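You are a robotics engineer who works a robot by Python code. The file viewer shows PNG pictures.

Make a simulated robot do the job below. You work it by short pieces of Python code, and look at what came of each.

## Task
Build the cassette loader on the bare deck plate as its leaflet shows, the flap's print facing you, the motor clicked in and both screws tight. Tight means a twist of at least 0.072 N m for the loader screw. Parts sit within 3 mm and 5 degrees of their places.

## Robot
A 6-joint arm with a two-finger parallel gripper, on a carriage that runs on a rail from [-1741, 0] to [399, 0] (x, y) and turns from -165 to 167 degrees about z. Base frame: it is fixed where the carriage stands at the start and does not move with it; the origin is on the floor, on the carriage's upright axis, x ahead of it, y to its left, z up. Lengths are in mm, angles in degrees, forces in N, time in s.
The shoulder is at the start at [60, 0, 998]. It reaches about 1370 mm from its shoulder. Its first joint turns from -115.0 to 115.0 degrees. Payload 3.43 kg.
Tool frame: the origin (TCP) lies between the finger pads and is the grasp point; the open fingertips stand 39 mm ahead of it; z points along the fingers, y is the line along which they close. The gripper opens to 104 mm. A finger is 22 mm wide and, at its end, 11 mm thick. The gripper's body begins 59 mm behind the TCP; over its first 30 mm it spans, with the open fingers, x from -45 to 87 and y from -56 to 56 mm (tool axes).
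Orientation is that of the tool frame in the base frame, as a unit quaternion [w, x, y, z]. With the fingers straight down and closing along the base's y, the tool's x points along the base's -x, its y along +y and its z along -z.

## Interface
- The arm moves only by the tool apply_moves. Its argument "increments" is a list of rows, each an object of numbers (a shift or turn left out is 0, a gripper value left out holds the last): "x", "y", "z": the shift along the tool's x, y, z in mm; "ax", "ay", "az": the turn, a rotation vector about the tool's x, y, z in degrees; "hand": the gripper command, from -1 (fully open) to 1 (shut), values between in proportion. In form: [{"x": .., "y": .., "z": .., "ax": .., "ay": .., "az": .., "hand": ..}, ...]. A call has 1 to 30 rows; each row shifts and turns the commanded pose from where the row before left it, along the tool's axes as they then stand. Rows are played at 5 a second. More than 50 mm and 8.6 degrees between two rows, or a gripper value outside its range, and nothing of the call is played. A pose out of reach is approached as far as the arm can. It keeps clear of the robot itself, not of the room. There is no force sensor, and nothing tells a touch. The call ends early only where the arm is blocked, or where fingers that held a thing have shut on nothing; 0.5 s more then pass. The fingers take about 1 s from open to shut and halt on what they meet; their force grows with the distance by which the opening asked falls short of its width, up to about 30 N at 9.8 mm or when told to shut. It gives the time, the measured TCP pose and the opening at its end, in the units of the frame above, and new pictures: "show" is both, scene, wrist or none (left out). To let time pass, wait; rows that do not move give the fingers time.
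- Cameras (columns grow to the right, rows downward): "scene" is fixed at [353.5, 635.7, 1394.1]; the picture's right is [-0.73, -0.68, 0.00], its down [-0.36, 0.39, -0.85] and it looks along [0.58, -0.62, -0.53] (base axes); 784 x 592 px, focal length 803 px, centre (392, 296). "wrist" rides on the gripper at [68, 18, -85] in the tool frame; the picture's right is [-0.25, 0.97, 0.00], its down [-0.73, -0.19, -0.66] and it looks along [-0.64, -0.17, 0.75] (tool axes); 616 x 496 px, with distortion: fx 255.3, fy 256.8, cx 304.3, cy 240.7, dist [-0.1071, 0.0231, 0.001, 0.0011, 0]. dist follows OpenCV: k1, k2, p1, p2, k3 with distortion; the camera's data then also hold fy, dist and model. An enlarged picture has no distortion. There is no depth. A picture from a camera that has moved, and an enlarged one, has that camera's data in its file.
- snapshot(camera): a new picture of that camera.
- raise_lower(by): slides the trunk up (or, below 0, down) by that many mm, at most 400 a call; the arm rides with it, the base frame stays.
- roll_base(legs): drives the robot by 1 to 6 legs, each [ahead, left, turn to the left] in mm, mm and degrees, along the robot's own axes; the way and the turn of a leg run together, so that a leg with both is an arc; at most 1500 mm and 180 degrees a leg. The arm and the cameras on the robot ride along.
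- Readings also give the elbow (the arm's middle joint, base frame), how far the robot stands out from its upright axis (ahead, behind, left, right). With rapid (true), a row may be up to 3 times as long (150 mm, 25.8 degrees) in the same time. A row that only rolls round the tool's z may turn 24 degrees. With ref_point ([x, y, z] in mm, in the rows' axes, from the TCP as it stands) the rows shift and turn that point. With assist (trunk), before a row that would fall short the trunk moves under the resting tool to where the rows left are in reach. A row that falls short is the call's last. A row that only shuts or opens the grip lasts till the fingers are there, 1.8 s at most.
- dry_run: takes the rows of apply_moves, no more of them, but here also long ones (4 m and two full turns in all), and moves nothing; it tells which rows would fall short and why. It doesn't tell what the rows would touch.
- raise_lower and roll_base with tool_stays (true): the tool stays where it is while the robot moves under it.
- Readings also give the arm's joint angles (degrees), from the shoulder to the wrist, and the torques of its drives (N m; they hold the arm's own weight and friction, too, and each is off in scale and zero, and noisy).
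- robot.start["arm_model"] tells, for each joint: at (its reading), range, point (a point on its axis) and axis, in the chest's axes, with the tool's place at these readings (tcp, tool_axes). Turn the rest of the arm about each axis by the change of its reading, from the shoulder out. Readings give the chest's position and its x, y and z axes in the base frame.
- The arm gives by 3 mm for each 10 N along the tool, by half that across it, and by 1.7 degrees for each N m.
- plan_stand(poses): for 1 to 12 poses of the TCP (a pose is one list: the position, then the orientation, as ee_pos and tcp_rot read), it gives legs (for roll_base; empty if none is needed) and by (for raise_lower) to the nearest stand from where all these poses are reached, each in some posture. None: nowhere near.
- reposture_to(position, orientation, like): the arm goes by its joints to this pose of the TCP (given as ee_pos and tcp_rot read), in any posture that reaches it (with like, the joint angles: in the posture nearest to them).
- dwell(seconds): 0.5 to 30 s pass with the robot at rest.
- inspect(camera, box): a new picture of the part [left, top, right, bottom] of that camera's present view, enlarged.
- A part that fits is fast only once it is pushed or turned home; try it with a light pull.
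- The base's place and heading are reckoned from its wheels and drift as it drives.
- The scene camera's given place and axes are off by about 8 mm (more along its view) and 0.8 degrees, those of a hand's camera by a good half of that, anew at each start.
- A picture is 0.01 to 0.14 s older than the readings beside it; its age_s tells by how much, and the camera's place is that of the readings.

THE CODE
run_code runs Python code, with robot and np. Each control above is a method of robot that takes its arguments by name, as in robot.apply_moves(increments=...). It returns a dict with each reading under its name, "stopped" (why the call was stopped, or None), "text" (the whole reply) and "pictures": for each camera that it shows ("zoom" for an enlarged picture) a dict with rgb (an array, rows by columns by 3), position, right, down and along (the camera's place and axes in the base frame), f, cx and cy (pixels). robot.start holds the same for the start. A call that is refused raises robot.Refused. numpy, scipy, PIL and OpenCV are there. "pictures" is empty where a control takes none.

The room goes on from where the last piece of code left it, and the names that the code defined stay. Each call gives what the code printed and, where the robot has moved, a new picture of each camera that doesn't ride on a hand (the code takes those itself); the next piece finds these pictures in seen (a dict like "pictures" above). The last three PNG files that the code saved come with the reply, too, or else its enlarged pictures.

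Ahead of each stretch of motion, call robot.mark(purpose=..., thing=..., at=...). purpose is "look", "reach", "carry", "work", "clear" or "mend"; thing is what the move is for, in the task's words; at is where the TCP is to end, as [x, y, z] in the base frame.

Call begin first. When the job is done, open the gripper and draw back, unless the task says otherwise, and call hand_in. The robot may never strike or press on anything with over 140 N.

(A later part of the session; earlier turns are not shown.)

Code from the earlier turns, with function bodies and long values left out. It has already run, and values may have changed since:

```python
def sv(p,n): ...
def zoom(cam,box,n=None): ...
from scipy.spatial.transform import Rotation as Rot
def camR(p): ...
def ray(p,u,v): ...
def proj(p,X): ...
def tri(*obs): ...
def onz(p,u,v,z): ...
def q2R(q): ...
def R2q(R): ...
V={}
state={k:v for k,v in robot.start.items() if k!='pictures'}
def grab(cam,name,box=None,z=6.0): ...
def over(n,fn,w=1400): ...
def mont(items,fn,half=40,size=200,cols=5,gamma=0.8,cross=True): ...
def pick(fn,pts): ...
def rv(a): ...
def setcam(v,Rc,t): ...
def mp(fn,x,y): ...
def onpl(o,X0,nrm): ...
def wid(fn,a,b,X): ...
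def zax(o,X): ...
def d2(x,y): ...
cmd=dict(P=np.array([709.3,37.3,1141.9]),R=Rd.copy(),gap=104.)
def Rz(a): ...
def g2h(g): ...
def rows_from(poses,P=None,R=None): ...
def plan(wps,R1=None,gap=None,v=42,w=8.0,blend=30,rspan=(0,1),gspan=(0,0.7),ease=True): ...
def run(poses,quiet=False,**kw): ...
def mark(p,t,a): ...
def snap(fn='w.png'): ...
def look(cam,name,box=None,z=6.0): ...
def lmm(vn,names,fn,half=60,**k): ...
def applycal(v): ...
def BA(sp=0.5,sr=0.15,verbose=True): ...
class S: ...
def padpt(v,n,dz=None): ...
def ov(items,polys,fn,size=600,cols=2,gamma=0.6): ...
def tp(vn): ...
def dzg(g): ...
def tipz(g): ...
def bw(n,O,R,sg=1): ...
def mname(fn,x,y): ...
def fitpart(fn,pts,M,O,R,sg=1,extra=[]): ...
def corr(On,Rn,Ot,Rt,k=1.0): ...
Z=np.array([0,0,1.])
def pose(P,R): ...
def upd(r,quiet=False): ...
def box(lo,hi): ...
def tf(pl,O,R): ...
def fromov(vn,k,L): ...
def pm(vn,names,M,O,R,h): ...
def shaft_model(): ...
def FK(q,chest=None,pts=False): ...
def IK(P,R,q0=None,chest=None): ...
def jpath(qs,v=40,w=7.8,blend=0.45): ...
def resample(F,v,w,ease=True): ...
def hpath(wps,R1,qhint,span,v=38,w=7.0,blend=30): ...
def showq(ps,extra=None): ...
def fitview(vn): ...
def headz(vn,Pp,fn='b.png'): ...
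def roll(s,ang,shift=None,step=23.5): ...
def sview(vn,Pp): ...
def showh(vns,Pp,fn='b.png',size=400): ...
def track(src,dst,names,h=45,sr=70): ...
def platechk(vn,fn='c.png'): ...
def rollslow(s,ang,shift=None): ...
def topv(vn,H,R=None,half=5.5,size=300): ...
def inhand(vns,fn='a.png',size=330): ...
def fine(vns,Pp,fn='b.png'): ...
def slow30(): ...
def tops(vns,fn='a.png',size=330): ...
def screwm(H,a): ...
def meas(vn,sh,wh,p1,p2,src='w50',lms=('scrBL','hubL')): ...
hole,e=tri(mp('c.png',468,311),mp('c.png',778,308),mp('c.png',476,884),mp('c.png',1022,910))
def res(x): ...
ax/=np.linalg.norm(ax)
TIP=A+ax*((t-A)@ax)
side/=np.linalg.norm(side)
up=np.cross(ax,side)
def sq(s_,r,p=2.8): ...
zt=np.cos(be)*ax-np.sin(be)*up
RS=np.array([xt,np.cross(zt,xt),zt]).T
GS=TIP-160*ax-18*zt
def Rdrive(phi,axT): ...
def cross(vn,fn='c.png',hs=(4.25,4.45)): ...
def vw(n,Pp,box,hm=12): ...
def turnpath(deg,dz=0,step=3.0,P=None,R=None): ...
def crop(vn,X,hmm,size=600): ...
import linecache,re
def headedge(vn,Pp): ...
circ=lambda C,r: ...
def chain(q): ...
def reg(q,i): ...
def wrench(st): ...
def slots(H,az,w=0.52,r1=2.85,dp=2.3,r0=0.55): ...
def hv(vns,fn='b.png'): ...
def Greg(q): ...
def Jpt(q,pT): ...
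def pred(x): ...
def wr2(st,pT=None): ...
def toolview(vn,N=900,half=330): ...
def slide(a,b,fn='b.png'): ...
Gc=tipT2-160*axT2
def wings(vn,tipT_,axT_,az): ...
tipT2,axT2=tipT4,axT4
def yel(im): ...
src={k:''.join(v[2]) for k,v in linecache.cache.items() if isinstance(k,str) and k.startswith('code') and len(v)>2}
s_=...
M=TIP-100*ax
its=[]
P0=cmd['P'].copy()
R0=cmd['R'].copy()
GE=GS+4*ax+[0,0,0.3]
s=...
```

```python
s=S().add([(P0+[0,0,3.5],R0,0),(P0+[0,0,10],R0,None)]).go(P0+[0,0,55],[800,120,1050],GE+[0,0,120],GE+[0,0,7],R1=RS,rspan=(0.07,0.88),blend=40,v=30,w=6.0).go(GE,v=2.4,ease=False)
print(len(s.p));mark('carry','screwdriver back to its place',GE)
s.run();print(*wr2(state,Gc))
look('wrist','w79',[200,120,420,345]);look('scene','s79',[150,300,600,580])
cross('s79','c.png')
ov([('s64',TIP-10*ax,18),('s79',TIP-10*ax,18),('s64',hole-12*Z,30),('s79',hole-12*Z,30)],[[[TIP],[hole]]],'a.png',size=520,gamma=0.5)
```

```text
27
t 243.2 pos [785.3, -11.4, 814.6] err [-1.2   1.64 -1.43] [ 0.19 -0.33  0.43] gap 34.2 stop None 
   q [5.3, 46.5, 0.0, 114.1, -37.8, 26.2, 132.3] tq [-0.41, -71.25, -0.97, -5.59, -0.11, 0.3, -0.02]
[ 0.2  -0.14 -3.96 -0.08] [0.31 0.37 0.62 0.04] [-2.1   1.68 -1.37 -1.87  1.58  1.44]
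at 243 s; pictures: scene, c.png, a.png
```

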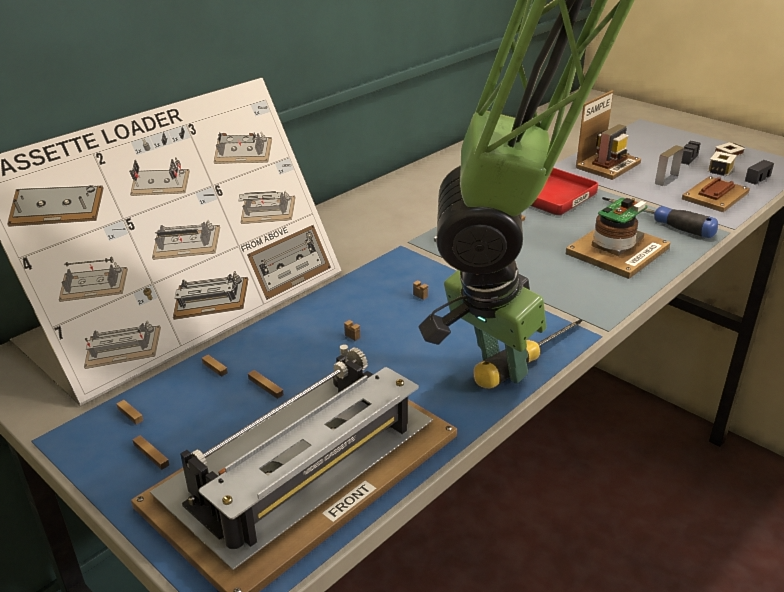

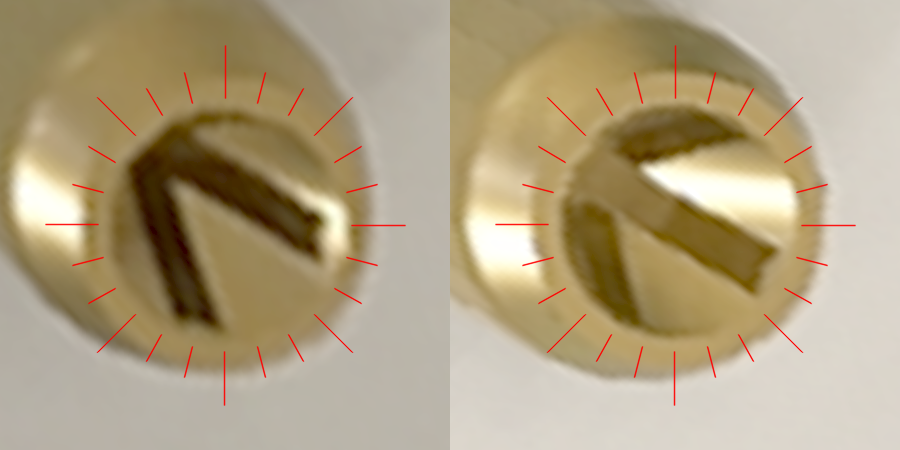

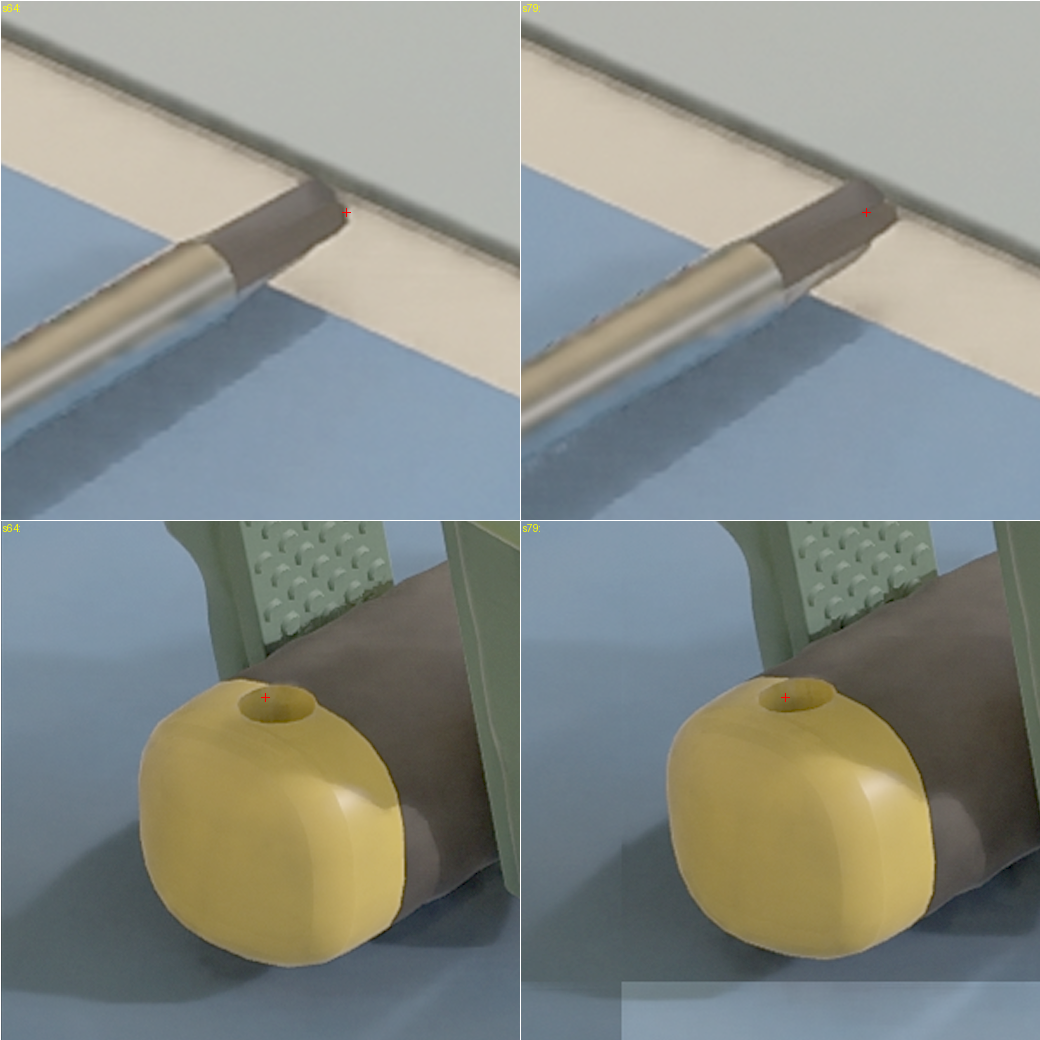

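```python
P0=cmd['P'].copy();PE=np.array([745,15,990.])
mark('clear','screwdriver',PE)
S().grip(45).go(P0-70*zt,PE,blend=30,v=30,gap=104,gspan=(0.35,0.9)).dry().run()
look('scene','s80',[0,60,620,592]);over('s80','a.png',1500)
ov([('s80',np.array([830,265,830.]),175)],[],'b.png',size=1400,cols=1,gamma=0.6)
ov([('s48',M,110),('s80',M,110)],[[[TIP],[hole]]],'c.png',size=600)
```

```text
9 rows; every row is in reach
t 245.7 pos [742.5, 17.0, 989.9] err [-2.5  2.  -0.1] [ 0.35 -0.25 -0.07] gap 103.5 stop None 
   q [2.8, 31.9, 0.0, 115.6, -25.8, 38.0, 121.2] tq [0.26, -61.57, -1.87, -9.06, -0.06, 0.25, -0.11]
s80 (3191, 3720, 3) scale 2.48
at 246 s; pictures: scene, a.png, b.png, c.png
```

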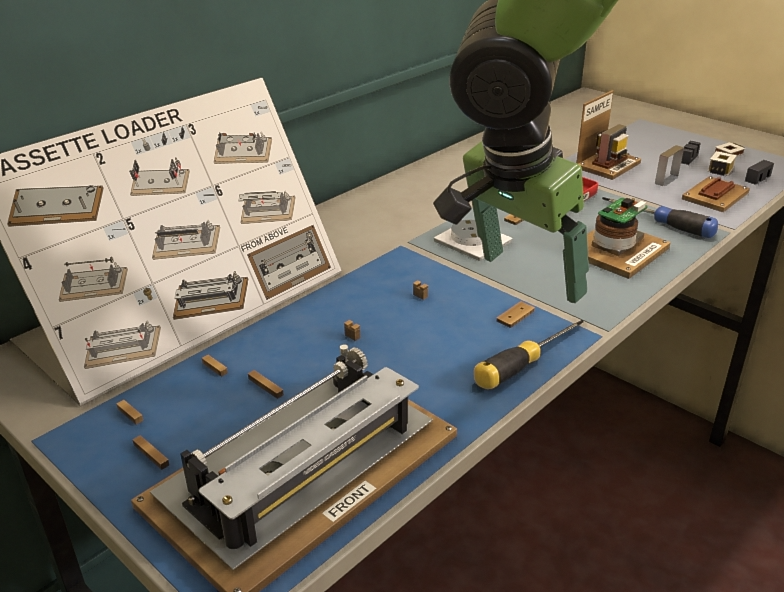

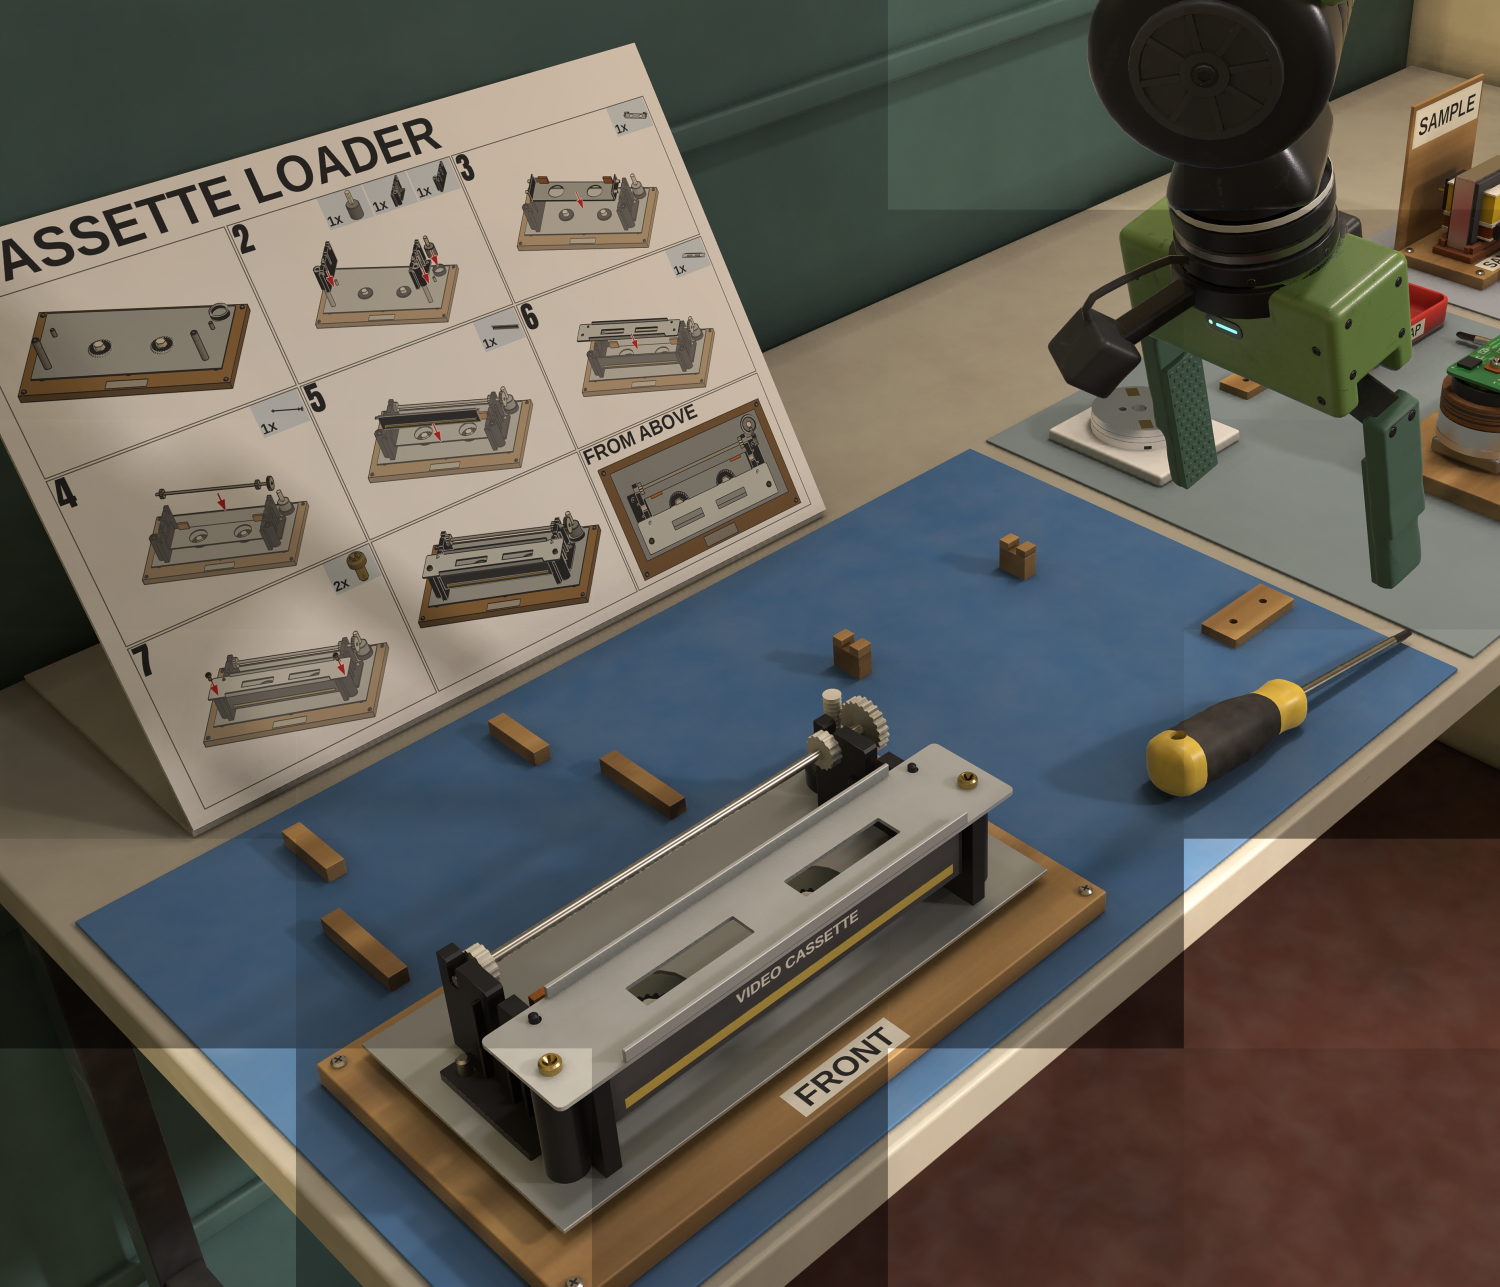

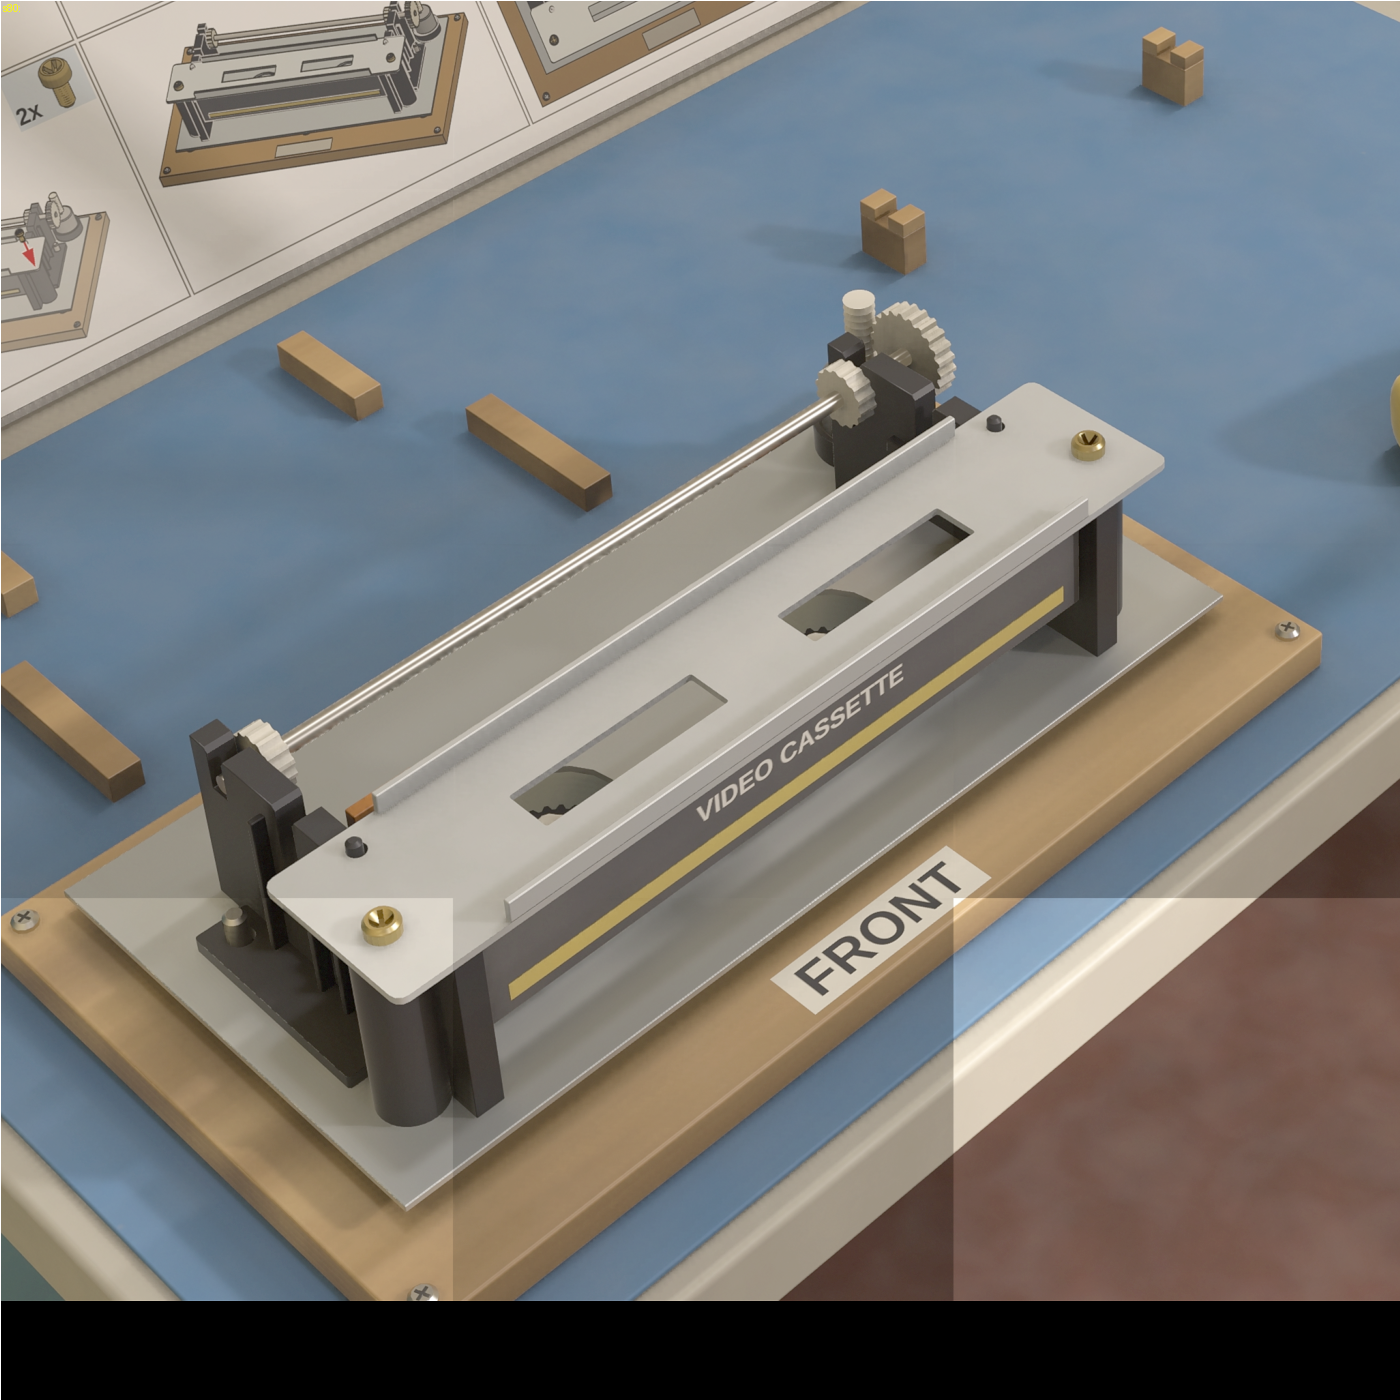

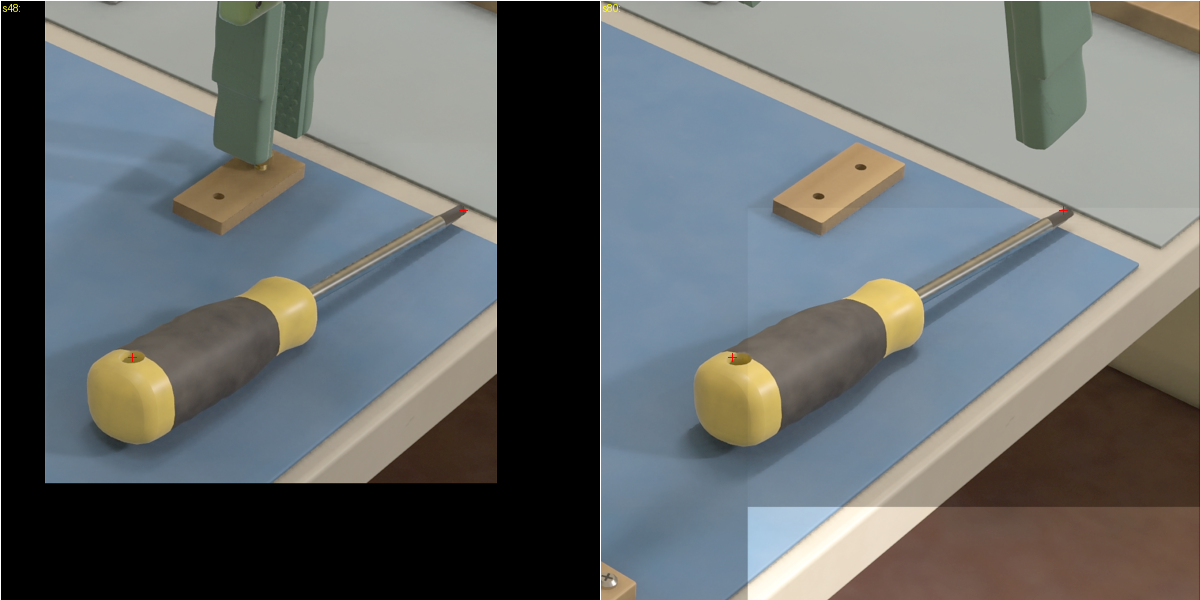

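```python
pts=[onz(*mp('b.png',x,y),z) for x,y,z in((880,370,860),(1030,440,856),(250,770,860),(370,890,856))]
ov([(vn,X,32) for vn in('s63','s80') for X in pts],[[[X] for X in pts]],'a.png',size=380,cols=4,gamma=0.55)
```

```text
at 246 s; pictures: a.png
```

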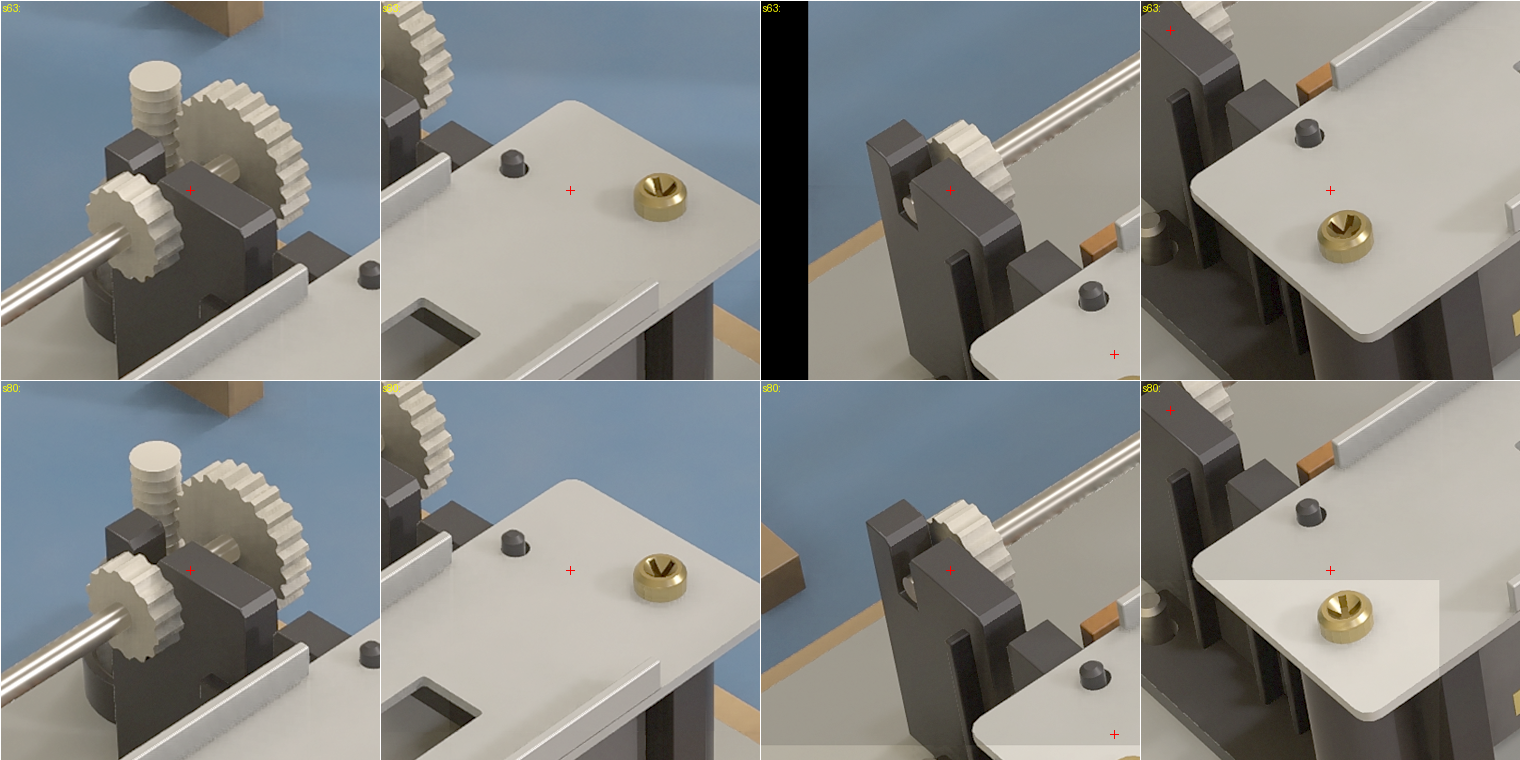

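Request:
hand_in()

```text
Handed in.
```

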